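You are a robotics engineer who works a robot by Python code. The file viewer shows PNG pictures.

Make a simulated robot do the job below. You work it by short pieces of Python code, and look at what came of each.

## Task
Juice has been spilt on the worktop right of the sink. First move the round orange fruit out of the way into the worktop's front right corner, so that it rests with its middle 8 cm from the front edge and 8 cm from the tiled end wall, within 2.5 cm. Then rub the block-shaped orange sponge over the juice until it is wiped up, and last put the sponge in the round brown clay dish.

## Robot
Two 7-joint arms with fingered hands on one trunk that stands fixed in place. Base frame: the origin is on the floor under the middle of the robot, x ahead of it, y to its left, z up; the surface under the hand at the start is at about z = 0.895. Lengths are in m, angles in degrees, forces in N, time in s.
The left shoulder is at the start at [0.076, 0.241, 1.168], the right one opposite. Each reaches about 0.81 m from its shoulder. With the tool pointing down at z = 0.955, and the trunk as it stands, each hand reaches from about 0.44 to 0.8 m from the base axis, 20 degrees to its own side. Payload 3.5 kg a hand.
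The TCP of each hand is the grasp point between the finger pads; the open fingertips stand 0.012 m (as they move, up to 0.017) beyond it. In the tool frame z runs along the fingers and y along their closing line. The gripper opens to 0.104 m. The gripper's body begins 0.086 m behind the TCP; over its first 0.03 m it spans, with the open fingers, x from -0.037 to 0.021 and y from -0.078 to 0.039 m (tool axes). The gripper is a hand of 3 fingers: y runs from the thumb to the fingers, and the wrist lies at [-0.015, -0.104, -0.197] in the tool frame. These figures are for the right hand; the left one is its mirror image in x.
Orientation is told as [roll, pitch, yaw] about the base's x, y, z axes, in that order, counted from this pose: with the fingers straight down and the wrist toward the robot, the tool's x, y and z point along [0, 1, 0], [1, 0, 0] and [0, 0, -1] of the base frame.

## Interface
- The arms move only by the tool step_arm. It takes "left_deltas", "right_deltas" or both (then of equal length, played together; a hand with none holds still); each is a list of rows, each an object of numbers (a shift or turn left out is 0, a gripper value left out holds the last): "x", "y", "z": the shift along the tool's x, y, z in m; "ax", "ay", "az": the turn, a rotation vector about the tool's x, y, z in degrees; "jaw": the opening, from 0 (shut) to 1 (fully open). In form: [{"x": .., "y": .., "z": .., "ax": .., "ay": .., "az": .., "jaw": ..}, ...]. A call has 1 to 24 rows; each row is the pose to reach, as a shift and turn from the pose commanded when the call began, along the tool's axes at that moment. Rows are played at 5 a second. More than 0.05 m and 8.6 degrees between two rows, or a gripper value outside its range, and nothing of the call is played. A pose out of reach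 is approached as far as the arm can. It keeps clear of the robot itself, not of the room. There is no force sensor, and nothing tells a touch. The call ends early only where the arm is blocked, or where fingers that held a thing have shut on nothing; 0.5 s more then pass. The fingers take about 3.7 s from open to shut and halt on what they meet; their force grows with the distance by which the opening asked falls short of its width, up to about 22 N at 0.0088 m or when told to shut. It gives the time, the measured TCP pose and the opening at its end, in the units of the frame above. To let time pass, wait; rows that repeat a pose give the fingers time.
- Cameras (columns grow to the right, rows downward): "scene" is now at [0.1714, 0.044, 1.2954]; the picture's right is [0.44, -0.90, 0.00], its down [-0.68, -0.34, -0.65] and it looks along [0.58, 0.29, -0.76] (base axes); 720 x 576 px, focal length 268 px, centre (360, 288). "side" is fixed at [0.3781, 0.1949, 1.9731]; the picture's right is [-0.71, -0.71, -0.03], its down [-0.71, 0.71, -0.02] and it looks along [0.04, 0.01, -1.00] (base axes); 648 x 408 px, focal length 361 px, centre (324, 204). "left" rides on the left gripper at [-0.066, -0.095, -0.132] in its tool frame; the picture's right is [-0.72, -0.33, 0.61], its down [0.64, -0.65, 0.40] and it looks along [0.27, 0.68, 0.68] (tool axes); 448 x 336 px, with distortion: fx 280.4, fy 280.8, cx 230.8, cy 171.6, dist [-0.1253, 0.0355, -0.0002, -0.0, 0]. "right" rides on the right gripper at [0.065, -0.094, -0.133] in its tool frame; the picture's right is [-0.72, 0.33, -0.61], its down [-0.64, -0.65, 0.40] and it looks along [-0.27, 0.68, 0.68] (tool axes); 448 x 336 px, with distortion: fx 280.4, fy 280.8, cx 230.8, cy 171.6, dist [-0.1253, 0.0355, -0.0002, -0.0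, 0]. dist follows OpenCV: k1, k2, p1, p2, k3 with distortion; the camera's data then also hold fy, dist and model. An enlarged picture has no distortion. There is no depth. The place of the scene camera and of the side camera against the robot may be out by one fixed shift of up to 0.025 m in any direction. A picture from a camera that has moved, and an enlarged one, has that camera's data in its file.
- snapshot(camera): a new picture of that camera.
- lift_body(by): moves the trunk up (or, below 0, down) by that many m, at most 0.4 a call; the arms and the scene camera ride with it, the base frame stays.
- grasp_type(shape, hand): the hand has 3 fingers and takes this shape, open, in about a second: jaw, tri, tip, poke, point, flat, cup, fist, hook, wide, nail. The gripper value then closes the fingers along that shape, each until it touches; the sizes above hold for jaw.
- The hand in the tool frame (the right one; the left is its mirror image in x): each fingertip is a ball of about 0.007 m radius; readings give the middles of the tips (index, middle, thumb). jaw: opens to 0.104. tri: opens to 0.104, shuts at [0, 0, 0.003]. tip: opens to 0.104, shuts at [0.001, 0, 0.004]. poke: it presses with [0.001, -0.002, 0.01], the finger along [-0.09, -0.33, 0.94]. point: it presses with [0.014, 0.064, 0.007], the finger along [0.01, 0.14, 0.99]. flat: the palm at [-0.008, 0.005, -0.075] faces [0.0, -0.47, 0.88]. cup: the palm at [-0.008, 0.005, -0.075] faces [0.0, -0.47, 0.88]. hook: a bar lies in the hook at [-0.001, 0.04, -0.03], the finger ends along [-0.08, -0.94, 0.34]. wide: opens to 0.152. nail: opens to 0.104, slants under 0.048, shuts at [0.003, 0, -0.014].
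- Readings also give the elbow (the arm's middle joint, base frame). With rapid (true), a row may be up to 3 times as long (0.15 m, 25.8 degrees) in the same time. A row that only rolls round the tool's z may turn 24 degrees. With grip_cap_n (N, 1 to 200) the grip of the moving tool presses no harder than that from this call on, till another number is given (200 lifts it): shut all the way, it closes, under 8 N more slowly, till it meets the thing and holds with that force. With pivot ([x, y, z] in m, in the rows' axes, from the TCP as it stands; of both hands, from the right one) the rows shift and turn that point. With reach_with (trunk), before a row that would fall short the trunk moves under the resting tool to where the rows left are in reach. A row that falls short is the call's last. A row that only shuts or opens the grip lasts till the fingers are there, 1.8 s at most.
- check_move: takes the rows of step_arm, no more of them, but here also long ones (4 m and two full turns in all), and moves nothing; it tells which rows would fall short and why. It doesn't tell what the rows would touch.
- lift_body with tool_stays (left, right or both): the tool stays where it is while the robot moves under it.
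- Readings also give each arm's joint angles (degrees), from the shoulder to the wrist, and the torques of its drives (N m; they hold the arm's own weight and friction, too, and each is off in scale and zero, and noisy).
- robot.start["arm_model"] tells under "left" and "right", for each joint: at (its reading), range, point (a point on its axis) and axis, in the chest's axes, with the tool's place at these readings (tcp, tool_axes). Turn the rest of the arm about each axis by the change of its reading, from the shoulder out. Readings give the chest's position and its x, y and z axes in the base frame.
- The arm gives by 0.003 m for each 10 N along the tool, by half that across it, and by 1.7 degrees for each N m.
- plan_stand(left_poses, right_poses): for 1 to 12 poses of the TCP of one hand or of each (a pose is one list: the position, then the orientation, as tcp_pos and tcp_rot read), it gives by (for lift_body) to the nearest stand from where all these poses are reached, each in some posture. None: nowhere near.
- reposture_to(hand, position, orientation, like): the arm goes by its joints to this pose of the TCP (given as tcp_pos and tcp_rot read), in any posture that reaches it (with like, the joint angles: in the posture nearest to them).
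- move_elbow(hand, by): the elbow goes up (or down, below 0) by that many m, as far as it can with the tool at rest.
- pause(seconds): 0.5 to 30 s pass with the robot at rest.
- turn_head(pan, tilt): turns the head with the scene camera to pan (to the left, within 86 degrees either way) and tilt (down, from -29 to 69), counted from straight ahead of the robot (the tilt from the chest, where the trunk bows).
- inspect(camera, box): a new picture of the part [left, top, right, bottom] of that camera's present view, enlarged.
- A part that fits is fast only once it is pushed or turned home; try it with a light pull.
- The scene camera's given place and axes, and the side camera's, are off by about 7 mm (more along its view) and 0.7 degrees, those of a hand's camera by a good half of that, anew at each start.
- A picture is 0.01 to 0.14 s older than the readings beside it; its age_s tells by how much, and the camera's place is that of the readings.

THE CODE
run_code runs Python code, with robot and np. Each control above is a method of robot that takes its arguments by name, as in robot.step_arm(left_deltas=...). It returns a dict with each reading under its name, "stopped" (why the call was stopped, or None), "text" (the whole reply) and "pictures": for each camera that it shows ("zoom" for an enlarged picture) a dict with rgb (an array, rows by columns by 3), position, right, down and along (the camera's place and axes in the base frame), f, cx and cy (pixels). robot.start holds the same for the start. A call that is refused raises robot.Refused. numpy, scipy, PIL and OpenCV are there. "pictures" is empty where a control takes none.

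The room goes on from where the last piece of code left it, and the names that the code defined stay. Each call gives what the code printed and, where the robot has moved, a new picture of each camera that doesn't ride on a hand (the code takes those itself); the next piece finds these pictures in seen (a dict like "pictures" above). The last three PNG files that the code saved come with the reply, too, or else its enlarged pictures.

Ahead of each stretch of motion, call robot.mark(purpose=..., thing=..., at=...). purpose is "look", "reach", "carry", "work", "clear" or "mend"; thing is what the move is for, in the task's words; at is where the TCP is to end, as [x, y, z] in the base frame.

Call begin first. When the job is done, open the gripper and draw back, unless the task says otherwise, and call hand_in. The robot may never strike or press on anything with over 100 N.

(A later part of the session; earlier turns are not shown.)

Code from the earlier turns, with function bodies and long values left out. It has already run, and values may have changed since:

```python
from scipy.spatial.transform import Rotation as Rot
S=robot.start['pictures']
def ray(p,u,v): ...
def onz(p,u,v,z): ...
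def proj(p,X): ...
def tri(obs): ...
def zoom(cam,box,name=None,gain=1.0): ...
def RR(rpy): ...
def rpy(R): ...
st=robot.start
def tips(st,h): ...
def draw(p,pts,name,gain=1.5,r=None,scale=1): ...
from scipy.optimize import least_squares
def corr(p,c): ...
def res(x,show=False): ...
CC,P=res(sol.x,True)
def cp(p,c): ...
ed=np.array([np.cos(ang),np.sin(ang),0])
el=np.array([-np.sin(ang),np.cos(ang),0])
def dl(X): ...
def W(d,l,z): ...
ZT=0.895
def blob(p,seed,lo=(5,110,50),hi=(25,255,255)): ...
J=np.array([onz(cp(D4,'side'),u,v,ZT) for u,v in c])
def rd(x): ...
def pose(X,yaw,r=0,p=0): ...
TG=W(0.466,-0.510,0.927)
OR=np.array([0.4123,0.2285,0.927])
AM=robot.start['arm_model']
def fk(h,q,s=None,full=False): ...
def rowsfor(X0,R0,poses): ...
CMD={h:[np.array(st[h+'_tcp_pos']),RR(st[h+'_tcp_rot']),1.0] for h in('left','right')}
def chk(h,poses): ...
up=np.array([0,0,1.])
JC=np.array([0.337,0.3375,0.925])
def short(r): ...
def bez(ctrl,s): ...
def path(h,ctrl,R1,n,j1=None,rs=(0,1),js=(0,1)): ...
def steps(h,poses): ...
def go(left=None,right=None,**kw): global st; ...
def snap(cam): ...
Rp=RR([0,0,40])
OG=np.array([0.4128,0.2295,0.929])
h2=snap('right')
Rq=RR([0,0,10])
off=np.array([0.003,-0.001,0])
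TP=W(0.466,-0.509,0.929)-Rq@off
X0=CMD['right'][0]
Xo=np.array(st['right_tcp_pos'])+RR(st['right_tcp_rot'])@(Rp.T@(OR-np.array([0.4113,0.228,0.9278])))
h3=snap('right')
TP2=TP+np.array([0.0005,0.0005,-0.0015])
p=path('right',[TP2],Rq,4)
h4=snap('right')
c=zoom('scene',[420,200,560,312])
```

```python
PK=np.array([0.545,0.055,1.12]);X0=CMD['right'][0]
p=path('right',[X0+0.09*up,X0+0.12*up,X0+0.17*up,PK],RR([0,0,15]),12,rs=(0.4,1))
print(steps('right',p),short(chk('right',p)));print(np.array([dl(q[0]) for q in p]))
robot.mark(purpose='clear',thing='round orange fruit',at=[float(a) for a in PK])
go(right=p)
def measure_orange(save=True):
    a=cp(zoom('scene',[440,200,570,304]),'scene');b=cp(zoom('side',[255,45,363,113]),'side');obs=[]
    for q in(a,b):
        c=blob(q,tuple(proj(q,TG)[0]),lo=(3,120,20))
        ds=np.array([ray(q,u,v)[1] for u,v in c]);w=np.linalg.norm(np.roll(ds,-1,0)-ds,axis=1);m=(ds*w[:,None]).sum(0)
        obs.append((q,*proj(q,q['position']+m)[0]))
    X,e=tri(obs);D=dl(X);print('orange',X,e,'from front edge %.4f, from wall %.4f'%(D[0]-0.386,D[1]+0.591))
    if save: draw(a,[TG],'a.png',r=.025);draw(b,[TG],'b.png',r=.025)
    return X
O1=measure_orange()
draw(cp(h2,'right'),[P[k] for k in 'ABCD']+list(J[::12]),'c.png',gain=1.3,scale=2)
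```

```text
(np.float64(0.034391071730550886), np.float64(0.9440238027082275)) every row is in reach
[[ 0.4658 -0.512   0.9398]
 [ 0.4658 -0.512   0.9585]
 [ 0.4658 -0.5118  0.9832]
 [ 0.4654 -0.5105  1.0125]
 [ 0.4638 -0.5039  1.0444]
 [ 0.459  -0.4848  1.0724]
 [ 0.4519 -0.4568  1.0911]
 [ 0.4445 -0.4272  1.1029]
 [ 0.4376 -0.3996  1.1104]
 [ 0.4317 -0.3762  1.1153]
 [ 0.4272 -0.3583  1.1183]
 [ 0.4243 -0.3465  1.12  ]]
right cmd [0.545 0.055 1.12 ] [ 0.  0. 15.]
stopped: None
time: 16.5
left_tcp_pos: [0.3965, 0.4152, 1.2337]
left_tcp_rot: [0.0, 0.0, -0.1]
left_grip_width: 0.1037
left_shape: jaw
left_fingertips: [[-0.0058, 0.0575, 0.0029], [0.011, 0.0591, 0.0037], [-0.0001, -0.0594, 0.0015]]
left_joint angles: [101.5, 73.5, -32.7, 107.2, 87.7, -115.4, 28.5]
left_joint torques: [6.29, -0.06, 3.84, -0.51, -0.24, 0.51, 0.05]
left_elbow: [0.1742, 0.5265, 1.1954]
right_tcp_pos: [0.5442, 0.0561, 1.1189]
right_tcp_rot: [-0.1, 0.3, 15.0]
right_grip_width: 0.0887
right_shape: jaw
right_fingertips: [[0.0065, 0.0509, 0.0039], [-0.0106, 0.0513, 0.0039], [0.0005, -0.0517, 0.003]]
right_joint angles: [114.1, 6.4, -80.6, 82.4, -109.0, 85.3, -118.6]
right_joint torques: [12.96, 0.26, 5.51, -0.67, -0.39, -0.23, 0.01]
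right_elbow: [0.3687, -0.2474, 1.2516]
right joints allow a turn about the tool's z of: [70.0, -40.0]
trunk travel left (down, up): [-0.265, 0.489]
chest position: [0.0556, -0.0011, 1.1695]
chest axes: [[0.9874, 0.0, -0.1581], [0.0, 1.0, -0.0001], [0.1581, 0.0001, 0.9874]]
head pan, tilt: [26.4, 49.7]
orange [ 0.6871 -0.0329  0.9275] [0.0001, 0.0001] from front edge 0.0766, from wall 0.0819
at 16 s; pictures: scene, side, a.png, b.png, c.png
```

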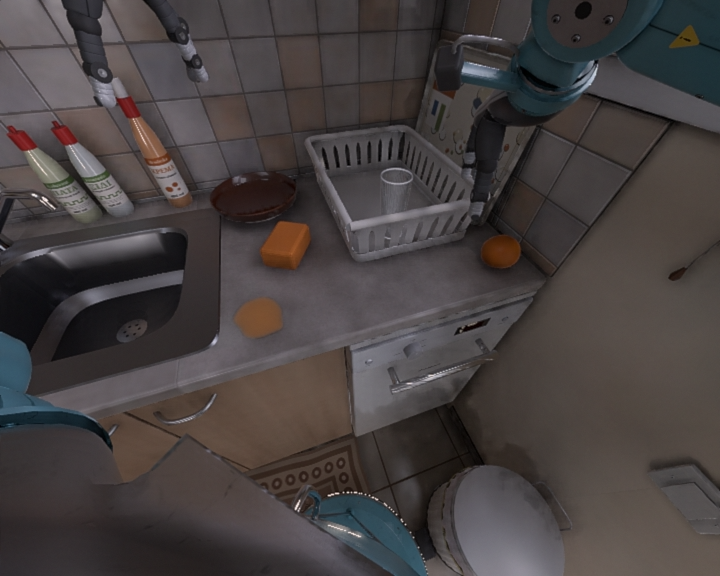

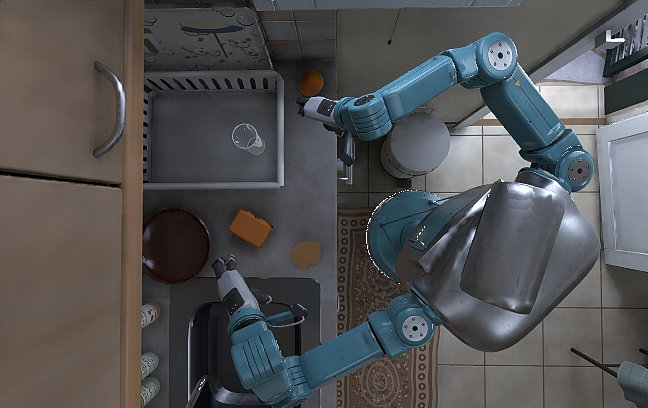

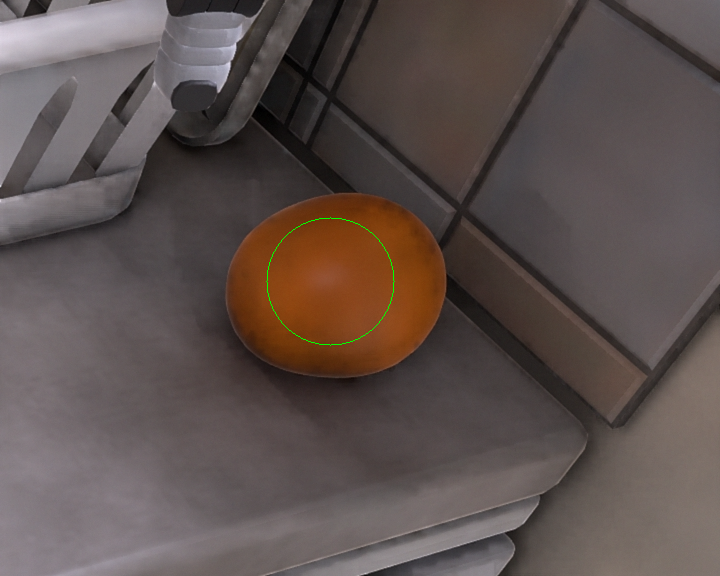

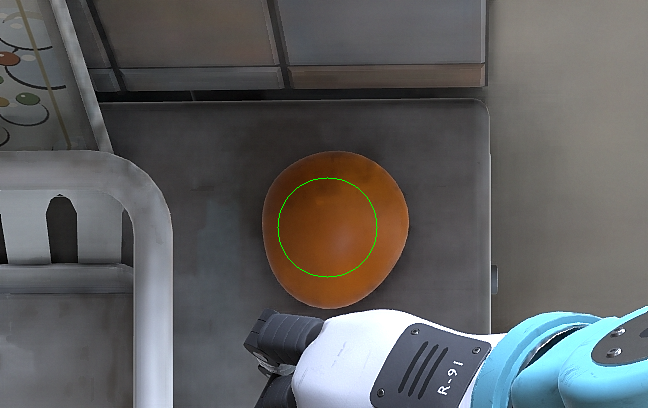

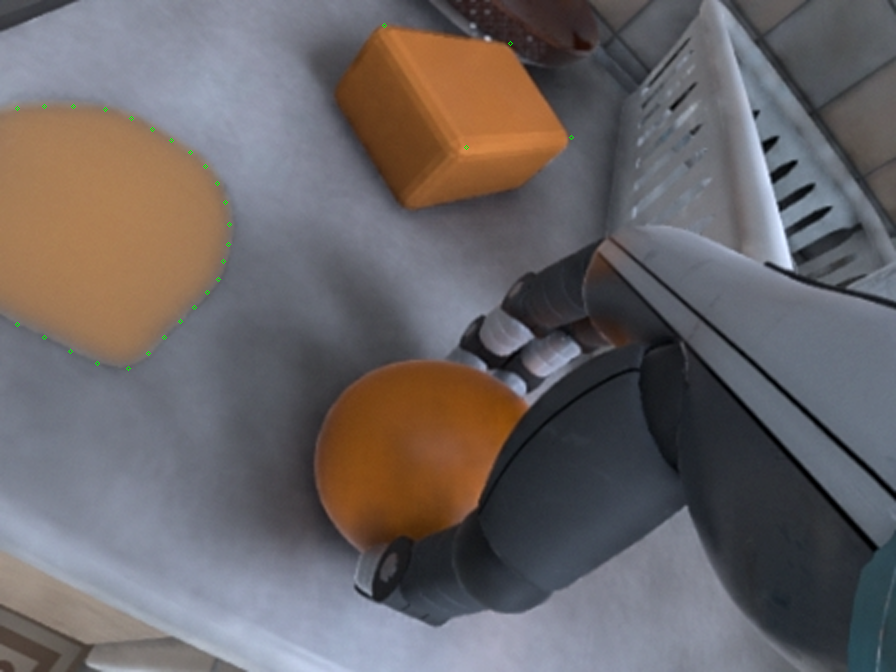

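```python
print('tap',tri([(cp(S['scene'],'scene'),50,203),(cp(S['side'],'side'),204,380)]),dl(tri([(cp(S['scene'],'scene'),50,203),(cp(S['side'],'side'),204,380)])[0]))
print('bottle',dl(onz(cp(S['scene'],'scene'),182,203,ZT)))
def sim(h,poses,q=None):
    q=np.array(st[h+'_joint angles'] if q is None else q,float);lo,hi=np.array(AM[h]['range']).T;out=[]
    for X,R_,j in poses:
        q0=np.clip(q,lo+.01,hi-.01)
        def f(q):
            x,r=fk(h,q);return np.r_[(x-X)*1000,Rot.from_matrix(r.T@R_).as_rotvec()*300,(q-q0)*0.05]
        q=least_squares(f,q0,bounds=(lo,hi)).x;out.append((q,fk(h,q,full=True)[2][3]))
    return out
Rs=RR([0,0,-75]);SG=np.array([0.5045,0.3943,0.925])
p=path('left',[SG+0.22*up,SG+0.07*up],Rs,16,rs=(0,0.95))
print(steps('left',p),short(chk('left',p)))
more=[(SG,Rs,None)]+[(SG+(JC-SG)*t,RR([0,0,-75+15*t]),None) for t in np.linspace(0.1,1,10)]
for (q,e),a in zip(sim('left',p+more),p+more): print(a[0],np.round(q),dl(e))
```

```text
tap (array([0.2977, 0.7349, 1.0492]), [0.0004, 0.0004]) [0.7301 0.3091 1.0492]
bottle [0.95   0.1807 0.895 ]
(np.float64(0.023237728483050394), np.float64(6.7236038565027565)) every row is in reach
[0.4022 0.4141 1.2288] [ 100.   74.  -33.  106.   88. -113.   26.] [0.4942 0.2477 1.1924]
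[0.4103 0.4125 1.2216] [  98.   74.  -33.  106.   89. -111.   23.] [0.4943 0.2482 1.1891]
[0.4204 0.4106 1.2119] [  96.   74.  -33.  105.   90. -108.   18.] [0.4945 0.2484 1.185 ]
[0.432  0.4083 1.1996] [  93.   74.  -33.  103.   91. -104.   13.] [0.495  0.2479 1.1802]
[0.4442 0.4059 1.1848] [  90.   74.  -34.  101.   93. -101.    7.] [0.496  0.2464 1.1746]
[0.4565 0.4036 1.1676] [ 87.  73. -34.  99.  95. -97.  -0.] [0.4975 0.2435 1.1684]
[0.4681 0.4013 1.1484] [ 84.  72. -34.  97.  96. -95.  -8.] [0.4994 0.2391 1.1615]
[0.4784 0.3993 1.1276] [ 81.  71. -35.  94.  98. -93. -16.] [0.5017 0.2333 1.154 ]
[0.4869 0.3977 1.1061] [ 79.  70. -35.  91. 100. -92. -25.] [0.5041 0.2264 1.1461]
[0.4935 0.3964 1.0845] [ 76.  68. -36.  88. 102. -92. -33.] [0.5062 0.2187 1.1382]
[0.4982 0.3955 1.0638] [ 75.  66. -36.  85. 103. -93. -41.] [0.5081 0.2109 1.1306]
[0.5013 0.3949 1.0447] [ 73.  64. -37.  82. 104. -94. -48.] [0.5096 0.2034 1.1237]
[0.5031 0.3946 1.0278] [ 72.  63. -38.  79. 104. -95. -54.] [0.5106 0.1965 1.1178]
[0.5041 0.3944 1.0137] [ 72.  62. -38.  77. 104. -96. -59.] [0.5114 0.1906 1.113 ]
[0.5044 0.3943 1.0027] [ 71.  61. -39.  76. 104. -95. -62.] [0.5109 0.1895 1.1092]
[0.5045 0.3943 0.995 ] [ 69.  61. -39.  76. 104. -95. -62.] [0.51   0.1909 1.1066]
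[0.5045 0.3943 0.925 ] [ 61.  61. -40.  76. 104. -87. -68.] [0.5023 0.1983 1.0837]
[0.4877 0.3886 0.925 ] [ 57.  65. -39.  83. 106. -83. -65.] [0.496  0.2199 1.0873]
[0.471  0.3829 0.925 ] [ 53.  70. -38.  89. 107. -79. -61.] [0.4894 0.2403 1.0943]
[0.4542 0.3773 0.925 ] [ 50.  74. -38.  95. 109. -74. -59.] [0.4824 0.2593 1.1046]
[0.4375 0.3716 0.925 ] [ 46.  79. -38. 101. 111. -69. -57.] [0.475  0.2767 1.1185]
[0.4207 0.3659 0.925 ] [ 44.  83. -38. 106. 113. -64. -55.] [0.4672 0.2922 1.1356]
[0.404  0.3602 0.925 ] [ 42.  88. -40. 111. 115. -59. -54.] [0.459  0.3052 1.155 ]
[0.3872 0.3545 0.925 ] [ 40.  93. -42. 116. 117. -53. -52.] [0.4502 0.3158 1.1751]
[0.3705 0.3489 0.925 ] [ 40.  98. -45. 121. 118. -48. -52.] [0.4408 0.3243 1.1945]
[0.3538 0.3432 0.925 ] [ 40. 102. -47. 125. 119. -43. -51.] [0.4309 0.3312 1.2124]
[0.337  0.3375 0.925 ] [ 40. 106. -50. 130. 119. -39. -50.] [0.4205 0.3368 1.229 ]
at 16 s; pictures: scene, side
```

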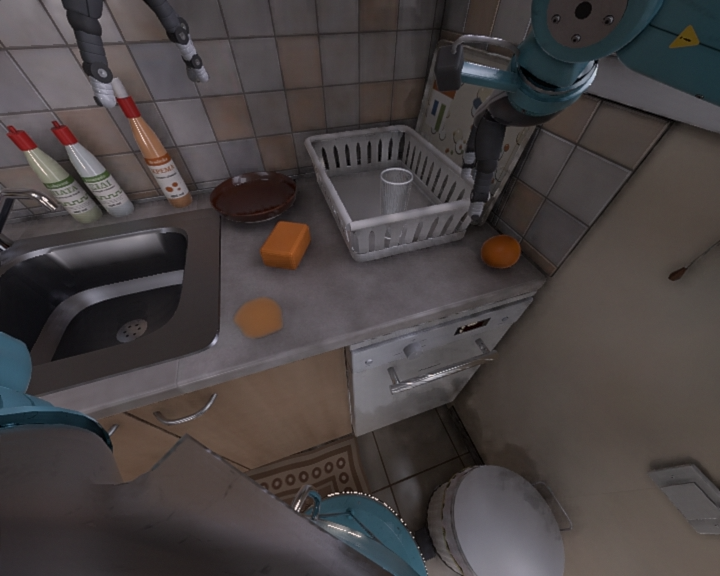

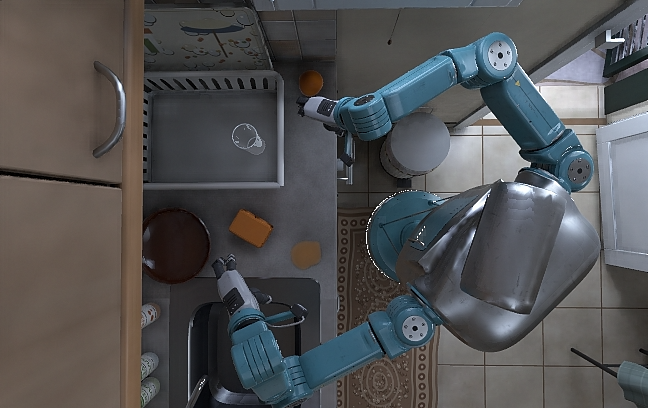

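```python
robot.mark(purpose='reach',thing='block-shaped orange sponge',at=[float(a) for a in SG])
go(left=p)
def box(C,R_,dims=(0.107,0.072,0.052)):
    return [C+R_@(np.array([a,b,c])*np.array(dims)/2) for a in(-1,1) for b in(-1,1) for c in(-1,1)]
h5=snap('left')
tp=tips(st,'left')
draw(cp(h5,'left'),[P[k] for k in 'ABCD']+list(tp-0.07*up),'a.png',gain=1.3,scale=2,r=0.002)
c=zoom('scene',[210,150,370,278]);draw(cp(c,'scene'),list(tp)+list(tp-0.07*up),'b.png',r=0.007)
```

```text
left cmd [0.5045 0.3943 0.995 ] [  0.   0. -75.]
stopped: None
time: 20.0
left_tcp_pos: [0.5056, 0.3946, 0.9943]
left_tcp_rot: [0.0, 0.1, -74.9]
left_grip_width: 0.1037
left_shape: jaw
left_fingertips: [[-0.0058, 0.0575, 0.0029], [0.011, 0.0591, 0.0037], [-0.0001, -0.0594, 0.0015]]
left_joint angles: [72.1, 62.8, -43.8, 76.6, 106.6, -92.3, -62.7]
left_joint torques: [10.36, 4.92, 5.72, 1.93, 0.45, 0.23, 0.09]
left_elbow: [0.2238, 0.5009, 1.116]
right_tcp_pos: [0.5444, 0.0559, 1.1189]
right_tcp_rot: [-0.1, 0.3, 15.0]
right_grip_width: 0.0887
right_shape: jaw
right_fingertips: [[0.0065, 0.0509, 0.0039], [-0.0106, 0.0513, 0.0039], [0.0005, -0.0517, 0.003]]
right_joint angles: [114.0, 6.4, -80.7, 82.4, -109.0, 85.2, -118.6]
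right_joint torques: [12.98, 0.78, 4.83, -0.19, -0.49, -0.27, 0.03]
right_elbow: [0.3687, -0.2474, 1.2516]
left joints allow a turn about the tool's z of: [100.0, -230.0]
trunk travel left (down, up): [-0.265, 0.489]
chest position: [0.0568, 0.0003, 1.1709]
chest axes: [[0.9875, 0.0, -0.1574], [0.0, 1.0, 0.0], [0.1574, 0.0, 0.9875]]
head pan, tilt: [26.4, 49.7]
at 20 s; pictures: scene, side, a.png, b.png
```

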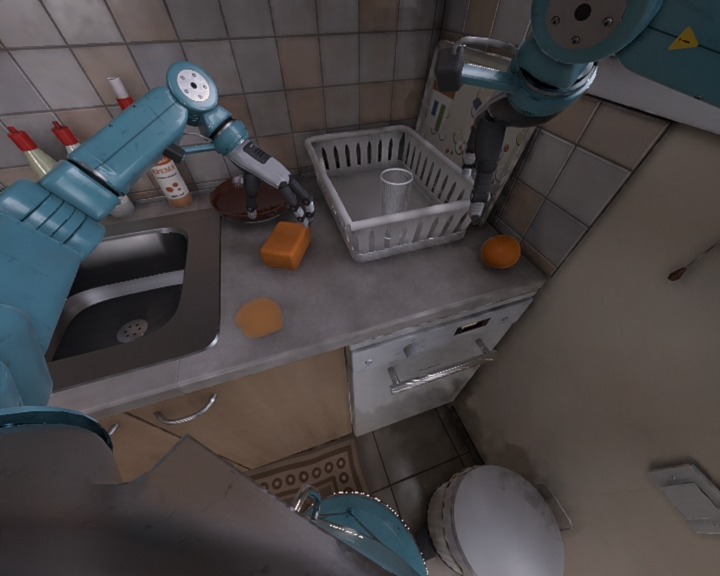

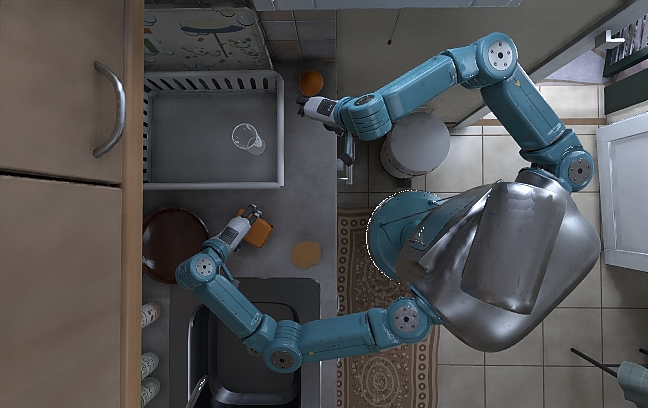

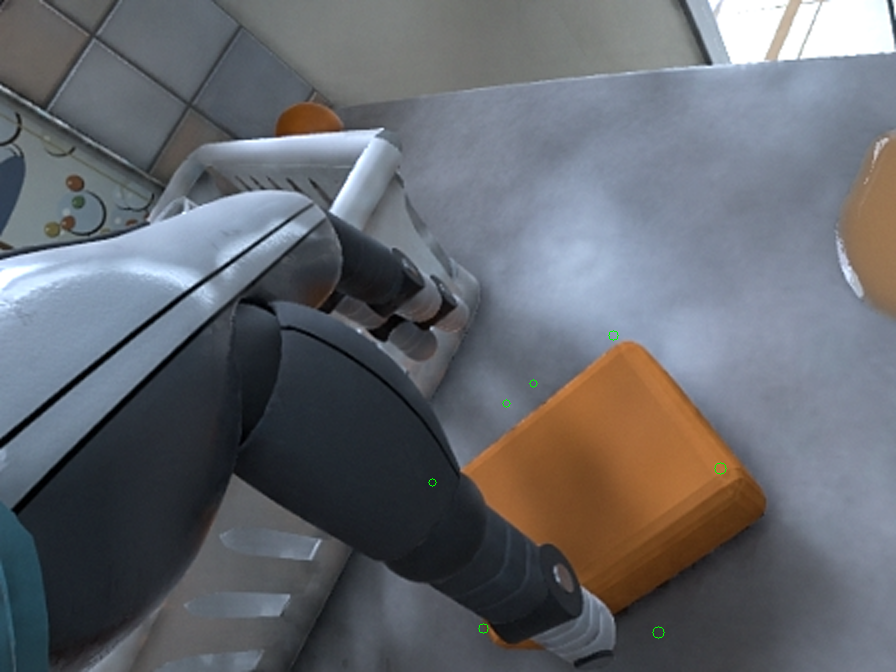

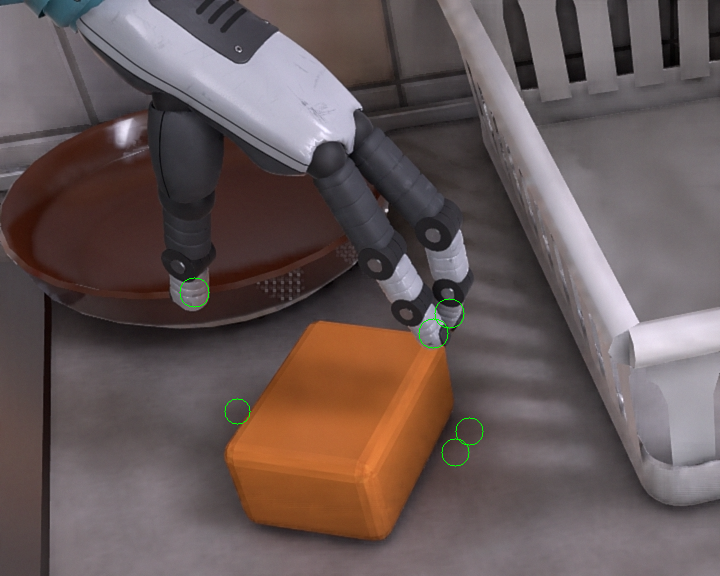

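```python
def hp(p,h):
    D=RR(st[h+'_tcp_rot'])@RR(robot.start[h+'_tcp_rot']).T
    return corr(p,np.r_[D@CC[h][:3],D@CC[h][3:]])
q=hp(h5,'left');print('B',onz(q,626/2,347/2,0.944),P['B'],'C',onz(q,737/2,472/2,0.944),P['C'])
SG=np.array([0.5030,0.3938,0.927])
p=path('left',[SG],Rs,6,j1=0.92,js=(0.5,1))+[(SG,Rs,0.0)]
robot.mark(purpose='reach',thing='block-shaped orange sponge',at=[float(a) for a in SG])
go(left=p,grip_cap_n=20)
st_grip=st
h6=hp(snap('left'),'left');draw(h6,[P[k] for k in 'ABCD'],'a.png',gain=1.3,scale=2,r=0.002)
c=zoom('scene',[220,180,350,284]);draw(cp(c,'scene'),[P[k] for k in 'ABCD'],'b.png',r=0.002)
```

```text
B [0.4652 0.3538 0.944 ] [0.4662 0.3493 0.9438] C [0.4456 0.413  0.944 ] [0.4477 0.4127 0.9437]
left cmd [0.503  0.3938 0.927 ] [  0.   0. -75.]
stopped: None
time: 26.1
left_tcp_pos: [0.5028, 0.3945, 0.9277]
left_tcp_rot: [0.0, 0.1, -74.8]
left_grip_width: 0.0381
left_shape: jaw
left_fingertips: [[-0.0059, 0.0336, 0.0063], [0.0122, 0.0101, 0.0054], [-0.0038, -0.0216, 0.0008]]
left_joint angles: [62.9, 63.0, -44.1, 76.8, 106.0, -84.6, -67.9]
left_joint torques: [10.29, 5.9, 5.77, 1.75, 0.48, 0.08, 0.07]
left_elbow: [0.2117, 0.4987, 1.0916]
right_tcp_pos: [0.5444, 0.0558, 1.1189]
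right_tcp_rot: [-0.1, 0.3, 15.0]
right_grip_width: 0.0887
right_shape: jaw
right_fingertips: [[0.0065, 0.0509, 0.0039], [-0.0106, 0.0513, 0.0039], [0.0005, -0.0517, 0.003]]
right_joint angles: [114.0, 6.4, -80.7, 82.4, -109.0, 85.2, -118.6]
right_joint torques: [13.81, 0.74, 5.04, -0.71, -0.44, -0.3, -0.04]
right_elbow: [0.3687, -0.2474, 1.2516]
left joints allow a turn about the tool's z of: [110.0, -220.0]
trunk travel left (down, up): [-0.265, 0.489]
chest position: [0.0568, 0.0003, 1.1709]
chest axes: [[0.9875, 0.0, -0.1574], [0.0, 1.0, 0.0], [0.1574, 0.0, 0.9875]]
head pan, tilt: [26.4, 49.7]
at 27 s; pictures: scene, side, a.png, b.png
```

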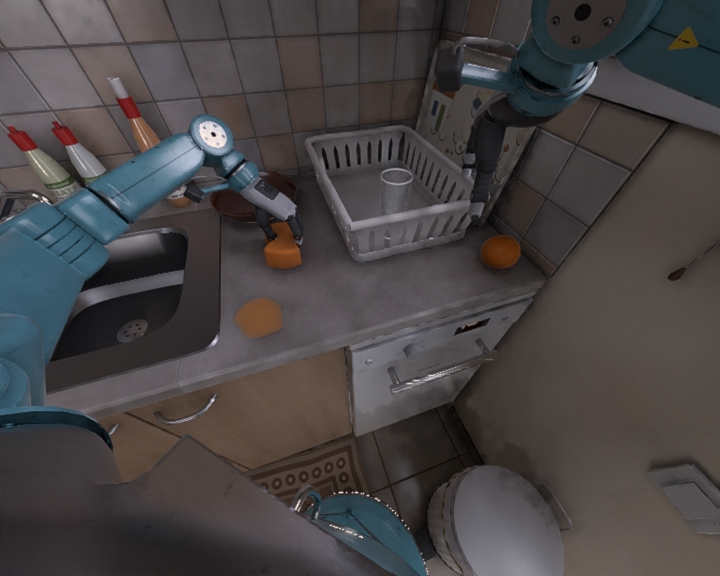

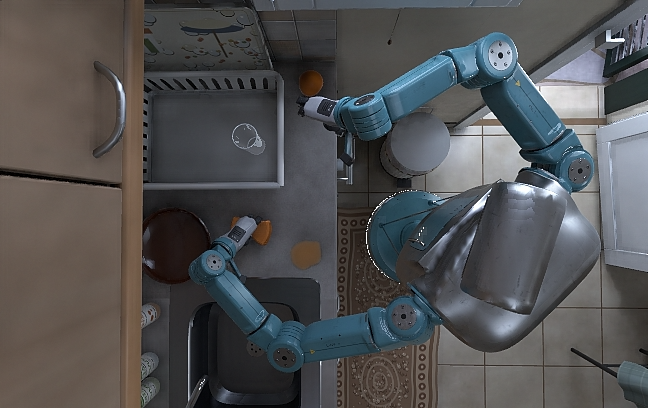

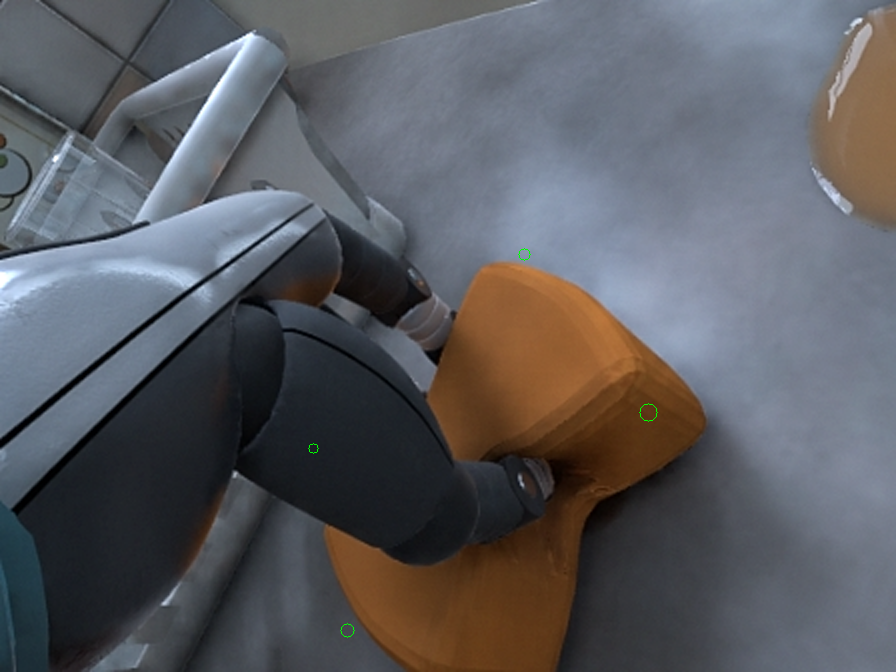

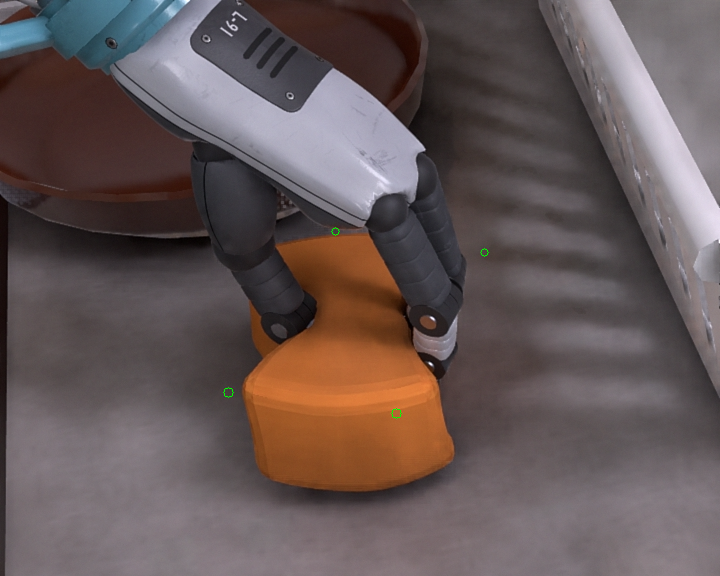

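```python
cs=cp(c,'scene')
for n,a,b in [('topC',(637,368),(248,384)),('botC',(703,425),(266,478)),('topB',(492,268),(430,384))]:
    X,e=tri([(h6,a[0]/2,a[1]/2),(cs,*b)]);print(n,X,e,Rs.T@(X-np.array(st['left_tcp_pos'])))
d=zoom('side',[205,195,305,263],'a.png',1.5)
e=zoom('left',[150,110,400,336],'b.png',1.5)
```

```text
topC [0.4476 0.4033 0.9492] [0.0024, 0.0024] [-0.051  -0.0228 -0.0215]
botC [0.444  0.4049 0.905 ] [0.0004, 0.0004] [-0.0541 -0.0252  0.0227]
topB [0.4807 0.3458 0.9448] [0.0029, 0.0029] [-0.034   0.0413 -0.0171]
at 27 s; pictures: a.png, b.png
```

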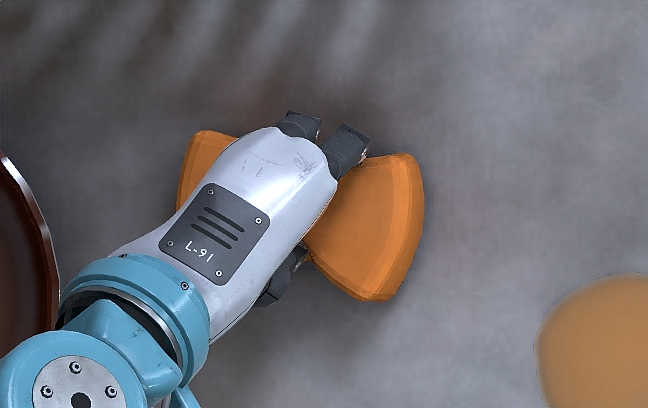

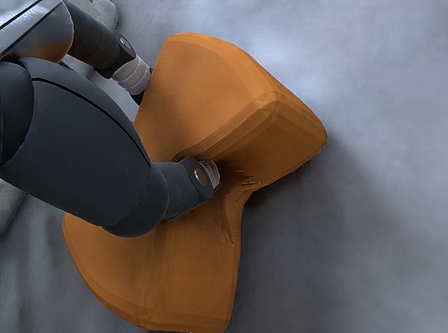

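```python
Rw=RR([0,0,-55]);ZW=0.920
W0=W(0.508,-0.033,ZW);X0=CMD['left'][0]
p=path('left',[X0+0.035*up,W0+0.05*up,W0],Rw,11,rs=(0.1,0.85))
def rub(d0,d1,n=24,cyc=3,lc=0.005,amp=0.038,z=ZW):
    return [(W(d0+(d1-d0)*i/n,lc-amp*np.cos(2*np.pi*cyc*i/n),z),Rw,None) for i in range(1,n+1)]
w=rub(0.508,0.448)
print(steps('left',p),short(chk('left',p)),short(chk('left',w)))
robot.mark(purpose='carry',thing='block-shaped orange sponge',at=[float(a) for a in W0])
go(left=p)
h7=hp(snap('left'),'left');draw(h7,J[::15],'a.png',gain=1.3,scale=2)
c=zoom('scene',[200,240,350,360]);draw(cp(c,'scene'),J[::15],'b.png')
```

```text
(np.float64(0.020045694420501393), np.float64(3.315275378555128)) every row is in reach every row is in reach
left cmd [0.3825 0.3359 0.92  ] [  0.   0. -55.]
stopped: None
time: 29.4
left_tcp_pos: [0.3837, 0.3348, 0.924]
left_tcp_rot: [0.1, -0.1, -54.9]
left_grip_width: 0.0144
left_shape: jaw
left_fingertips: [[-0.0058, 0.0232, 0.0032], [0.0154, 0.0057, 0.0057], [-0.0069, -0.011, 0.0012]]
left_joint angles: [43.2, 95.4, -47.1, 123.7, 107.4, -44.1, -35.3]
left_joint torques: [2.91, 7.44, 4.0, 0.07, 0.04, -0.11, 0.01]
left_elbow: [0.0859, 0.5439, 1.1848]
right_tcp_pos: [0.5442, 0.0557, 1.119]
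right_tcp_rot: [0.0, 0.3, 15.0]
right_grip_width: 0.0887
right_shape: jaw
right_fingertips: [[0.0065, 0.0509, 0.0039], [-0.0106, 0.0513, 0.0039], [0.0005, -0.0517, 0.003]]
right_joint angles: [114.0, 6.4, -80.7, 82.4, -109.0, 85.2, -118.6]
right_joint torques: [13.32, 0.91, 5.07, 0.0, -0.49, -0.31, 0.07]
right_elbow: [0.3687, -0.2474, 1.2516]
left joints allow a turn about the tool's z of: [170.0, -50.0]
trunk travel left (down, up): [-0.265, 0.489]
chest position: [0.0565, 0.0001, 1.171]
chest axes: [[0.9876, 0.0001, -0.1571], [0.0, 1.0, 0.0002], [0.1571, -0.0002, 0.9876]]
head pan, tilt: [26.4, 49.7]
at 29 s; pictures: scene, side, a.png, b.png
```

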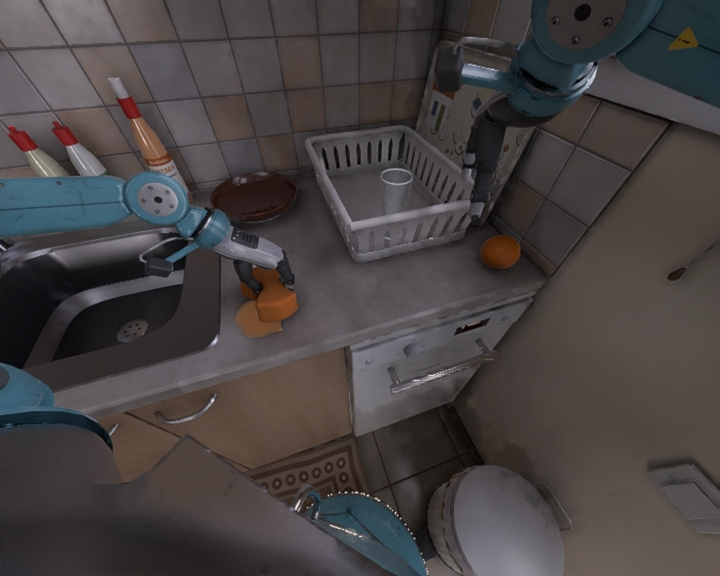

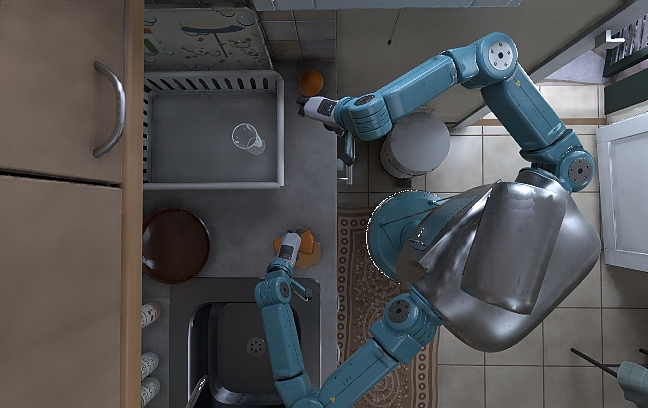

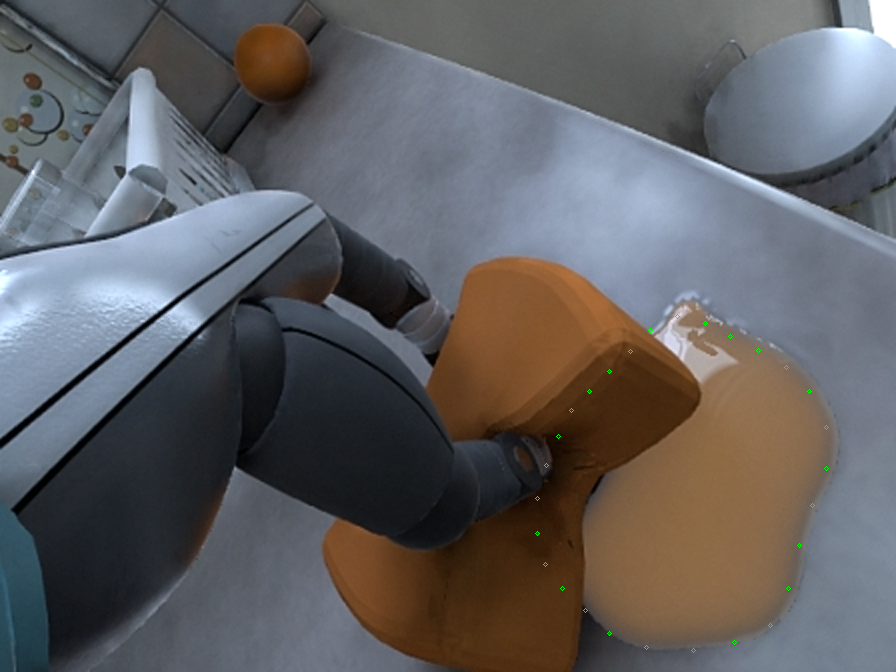

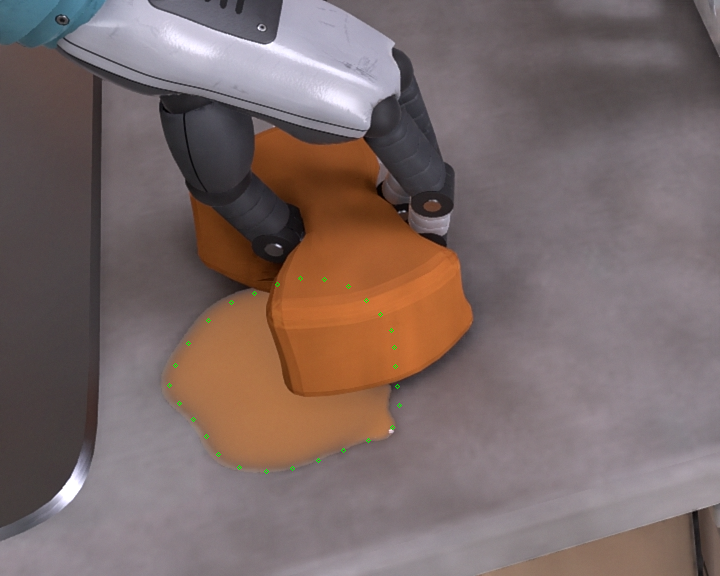

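```python
robot.mark(purpose='work',thing='block-shaped orange sponge on the juice',at=[float(a) for a in W0])
go(left=[(W0,Rw,0.42)])
def look(box=[200,240,350,360]):
    h=hp(snap('left'),'left');draw(h,J[::15],'a.png',gain=1.3,scale=2)
    c=zoom('scene',box);draw(cp(c,'scene'),J[::15],'b.png');return h,cp(c,'scene')
h8,c8=look()
```

```text
left cmd [0.3825 0.3359 0.92  ] [  0.   0. -55.]
stopped: None
time: 30.8
left_tcp_pos: [0.3838, 0.3353, 0.9194]
left_tcp_rot: [0.1, -0.1, -55.0]
left_grip_width: 0.0437
left_shape: jaw
left_fingertips: [[-0.0058, 0.0274, 0.0036], [0.0112, 0.0301, 0.0039], [0.0012, -0.0276, 0.0018]]
left_joint angles: [43.0, 95.3, -47.4, 123.6, 107.2, -44.0, -35.4]
left_joint torques: [4.94, 7.81, 5.76, 0.29, 0.26, 0.38, 0.01]
left_elbow: [0.0895, 0.5417, 1.1833]
right_tcp_pos: [0.5444, 0.0559, 1.119]
right_tcp_rot: [-0.1, 0.3, 15.0]
right_grip_width: 0.0887
right_shape: jaw
right_fingertips: [[0.0065, 0.0509, 0.0039], [-0.0106, 0.0513, 0.0039], [0.0005, -0.0517, 0.003]]
right_joint angles: [114.0, 6.4, -80.6, 82.4, -109.0, 85.2, -118.6]
right_joint torques: [13.44, 0.83, 5.4, -0.49, -0.45, -0.33, -0.03]
right_elbow: [0.3687, -0.2474, 1.2516]
left joints allow a turn about the tool's z of: [170.0, -50.0]
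trunk travel left (down, up): [-0.265, 0.489]
chest position: [0.0568, 0.0003, 1.1709]
chest axes: [[0.9875, 0.0, -0.1574], [0.0, 1.0, 0.0], [0.1574, 0.0, 0.9875]]
head pan, tilt: [26.4, 49.7]
at 31 s; pictures: scene, side, a.png, b.png
```

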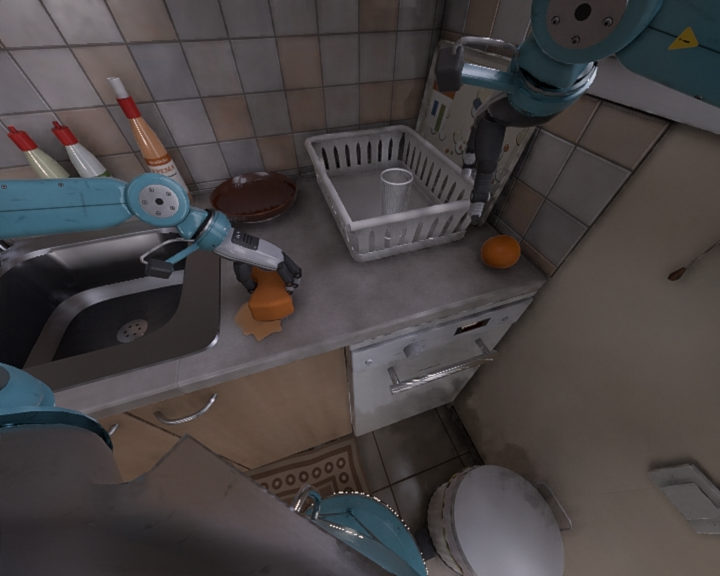

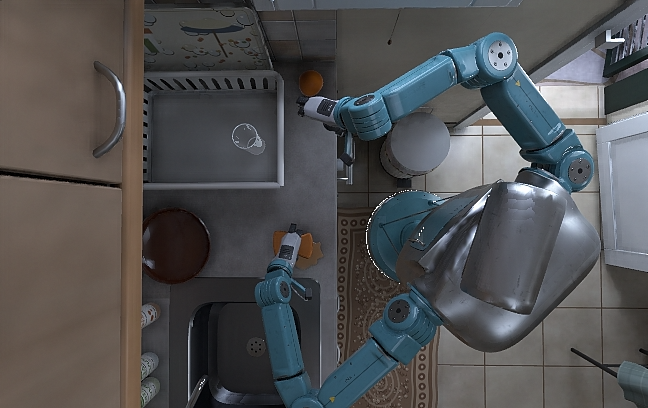

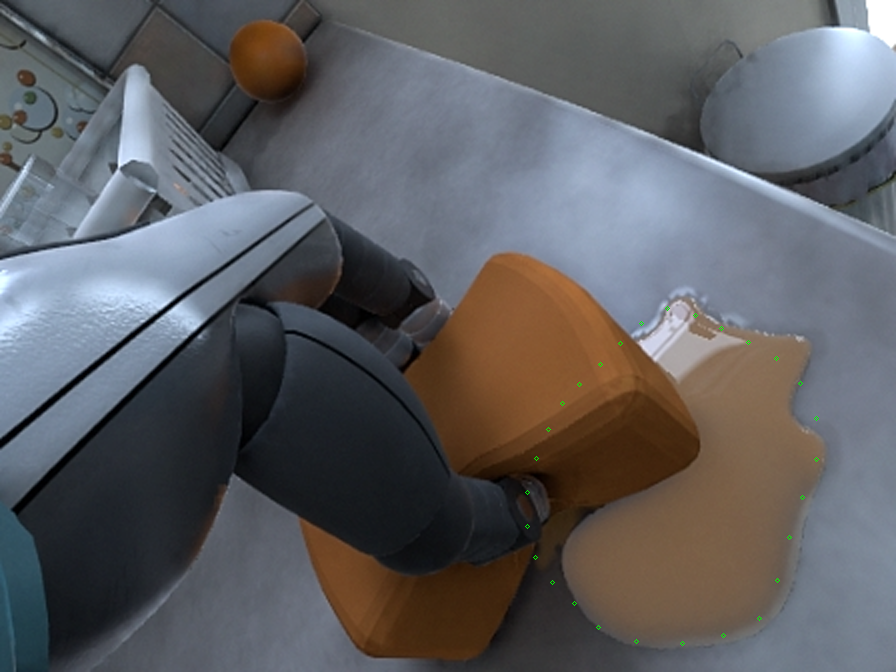

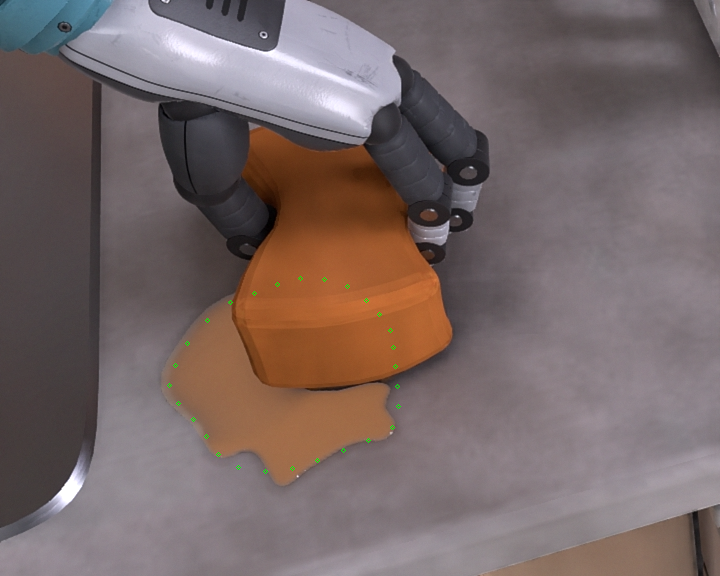

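```python
w=rub(0.508,0.48,n=14,cyc=1,lc=0.0,amp=0.033,z=0.918)
w=[(a,b,0.36) for a,b,_ in w]
robot.mark(purpose='work',thing='rub the sponge over the juice',at=[float(a) for a in w[-1][0]])
go(left=w)
h9,c9=look()
```

```text
left cmd [0.3627 0.3161 0.918 ] [  0.   0. -55.]
stopped: None
time: 34.1
left_tcp_pos: [0.3632, 0.3159, 0.9183]
left_tcp_rot: [0.2, -0.1, -55.0]
left_grip_width: 0.0351
left_shape: jaw
left_fingertips: [[-0.0059, 0.0258, 0.004], [0.0112, 0.0261, 0.0039], [0.0, -0.0256, 0.0029]]
left_joint angles: [44.1, 97.2, -50.7, 129.8, 102.5, -40.5, -29.5]
left_joint torques: [3.73, 7.63, 5.39, 0.83, 0.17, 0.53, 0.09]
left_elbow: [0.0788, 0.542, 1.1913]
right_tcp_pos: [0.5444, 0.0559, 1.1189]
right_tcp_rot: [-0.1, 0.3, 15.0]
right_grip_width: 0.0887
right_shape: jaw
right_fingertips: [[0.0065, 0.0509, 0.0039], [-0.0106, 0.0513, 0.0039], [0.0005, -0.0517, 0.003]]
right_joint angles: [113.8, 6.4, -80.8, 82.4, -109.1, 85.0, -118.6]
right_joint torques: [13.46, 0.59, 4.98, -0.74, -0.48, -0.26, 0.02]
right_elbow: [0.3686, -0.2464, 1.2502]
left joints allow a turn about the tool's z of: [190.0, -30.0]
trunk travel left (down, up): [-0.265, 0.489]
chest position: [0.0556, 0.0002, 1.1724]
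chest axes: [[0.9878, 0.0, -0.1558], [0.0, 1.0, 0.0], [0.1558, 0.0, 0.9878]]
head pan, tilt: [26.4, 49.7]
at 34 s; pictures: scene, side, a.png, b.png
```

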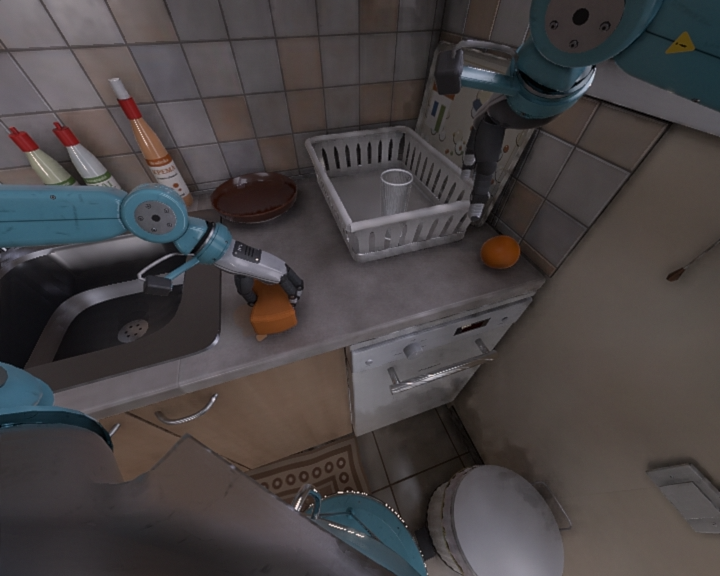

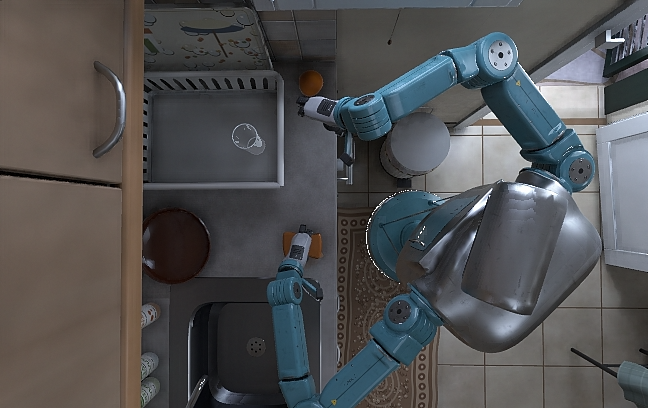

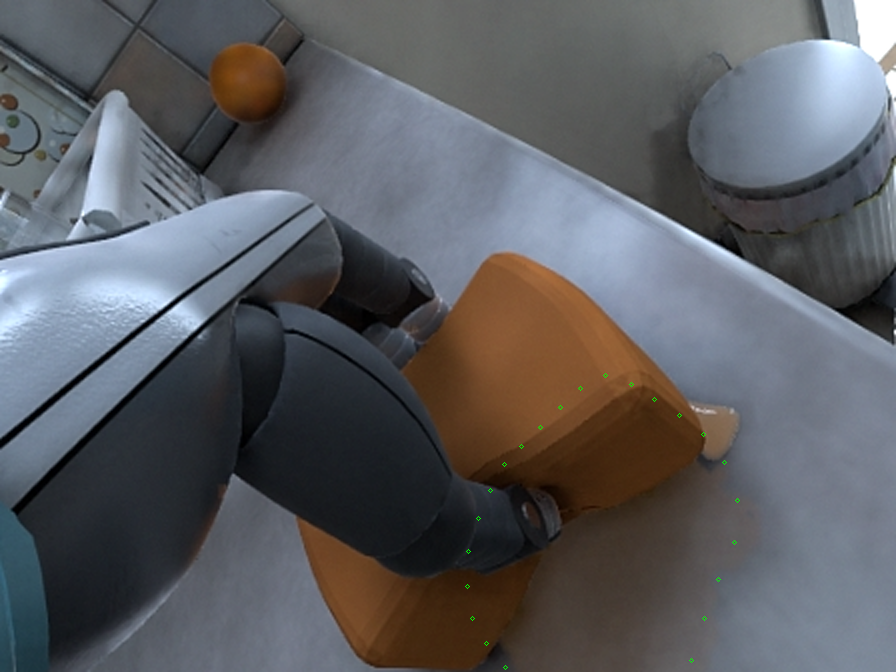

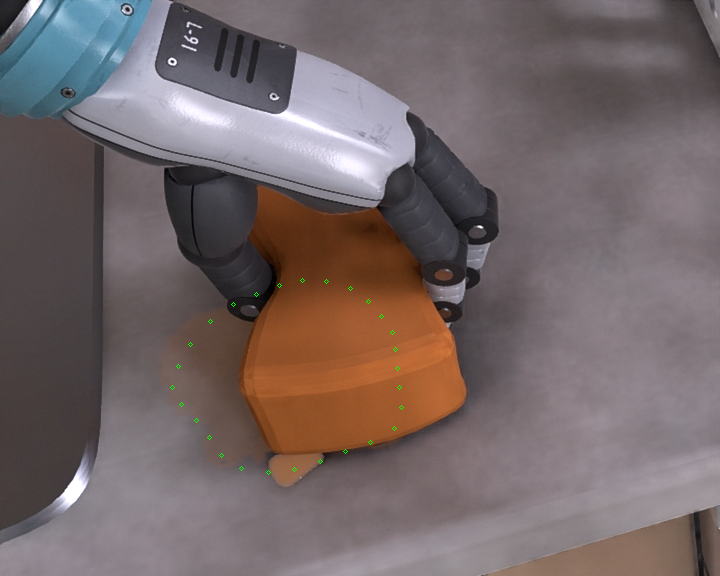

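```python
print(dl(onz(c9,290,486,ZT)),dl(onz(c9,160,375,ZT)))
n=24
w=[(W(np.interp(i,[0,2,8,24],[0.48,0.452,0.447,0.508]),0.0-0.039*np.cos(2*np.pi*3*i/n),0.916),Rw,None) for i in range(1,n+1)]
print(steps('left',w),short(chk('left',w)))
robot.mark(purpose='work',thing='rub the sponge over the juice',at=[float(a) for a in w[-1][0]])
go(left=w)
h10,c10=look()
```

```text
[0.4256 0.006  0.895 ] [0.4923 0.0506 0.895 ]
(np.float64(0.03092733418838423), np.float64(0.0)) every row is in reach
left cmd [0.3868 0.3316 0.916 ] [  0.   0. -55.]
stopped: None
time: 39.3
left_tcp_pos: [0.388, 0.3315, 0.9162]
left_tcp_rot: [0.1, -0.1, -55.0]
left_grip_width: 0.0351
left_shape: jaw
left_fingertips: [[-0.0059, 0.0258, 0.004], [0.0112, 0.0261, 0.0039], [0.0003, -0.0264, 0.0033]]
left_joint angles: [39.2, 93.3, -43.7, 122.9, 105.2, -44.5, -33.8]
left_joint torques: [5.45, 8.86, 5.46, 0.59, 0.2, 0.51, 0.01]
left_elbow: [0.0949, 0.5428, 1.1792]
right_tcp_pos: [0.5442, 0.0556, 1.1191]
right_tcp_rot: [-0.1, 0.3, 15.0]
right_grip_width: 0.0887
right_shape: jaw
right_fingertips: [[0.0065, 0.0509, 0.0039], [-0.0106, 0.0513, 0.0039], [0.0005, -0.0517, 0.003]]
right_joint angles: [113.8, 6.5, -80.8, 82.5, -109.1, 85.0, -118.5]
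right_joint torques: [13.36, 1.07, 5.12, -0.67, -0.43, -0.33, -0.02]
right_elbow: [0.3684, -0.2469, 1.2495]
left joints allow a turn about the tool's z of: [180.0, -60.0]
trunk travel left (down, up): [-0.265, 0.489]
chest position: [0.0555, 0.0002, 1.1724]
chest axes: [[0.9878, 0.0, -0.1557], [0.0, 1.0, 0.0], [0.1557, 0.0, 0.9878]]
head pan, tilt: [26.4, 49.7]
at 39 s; pictures: scene, side, a.png, b.png
```

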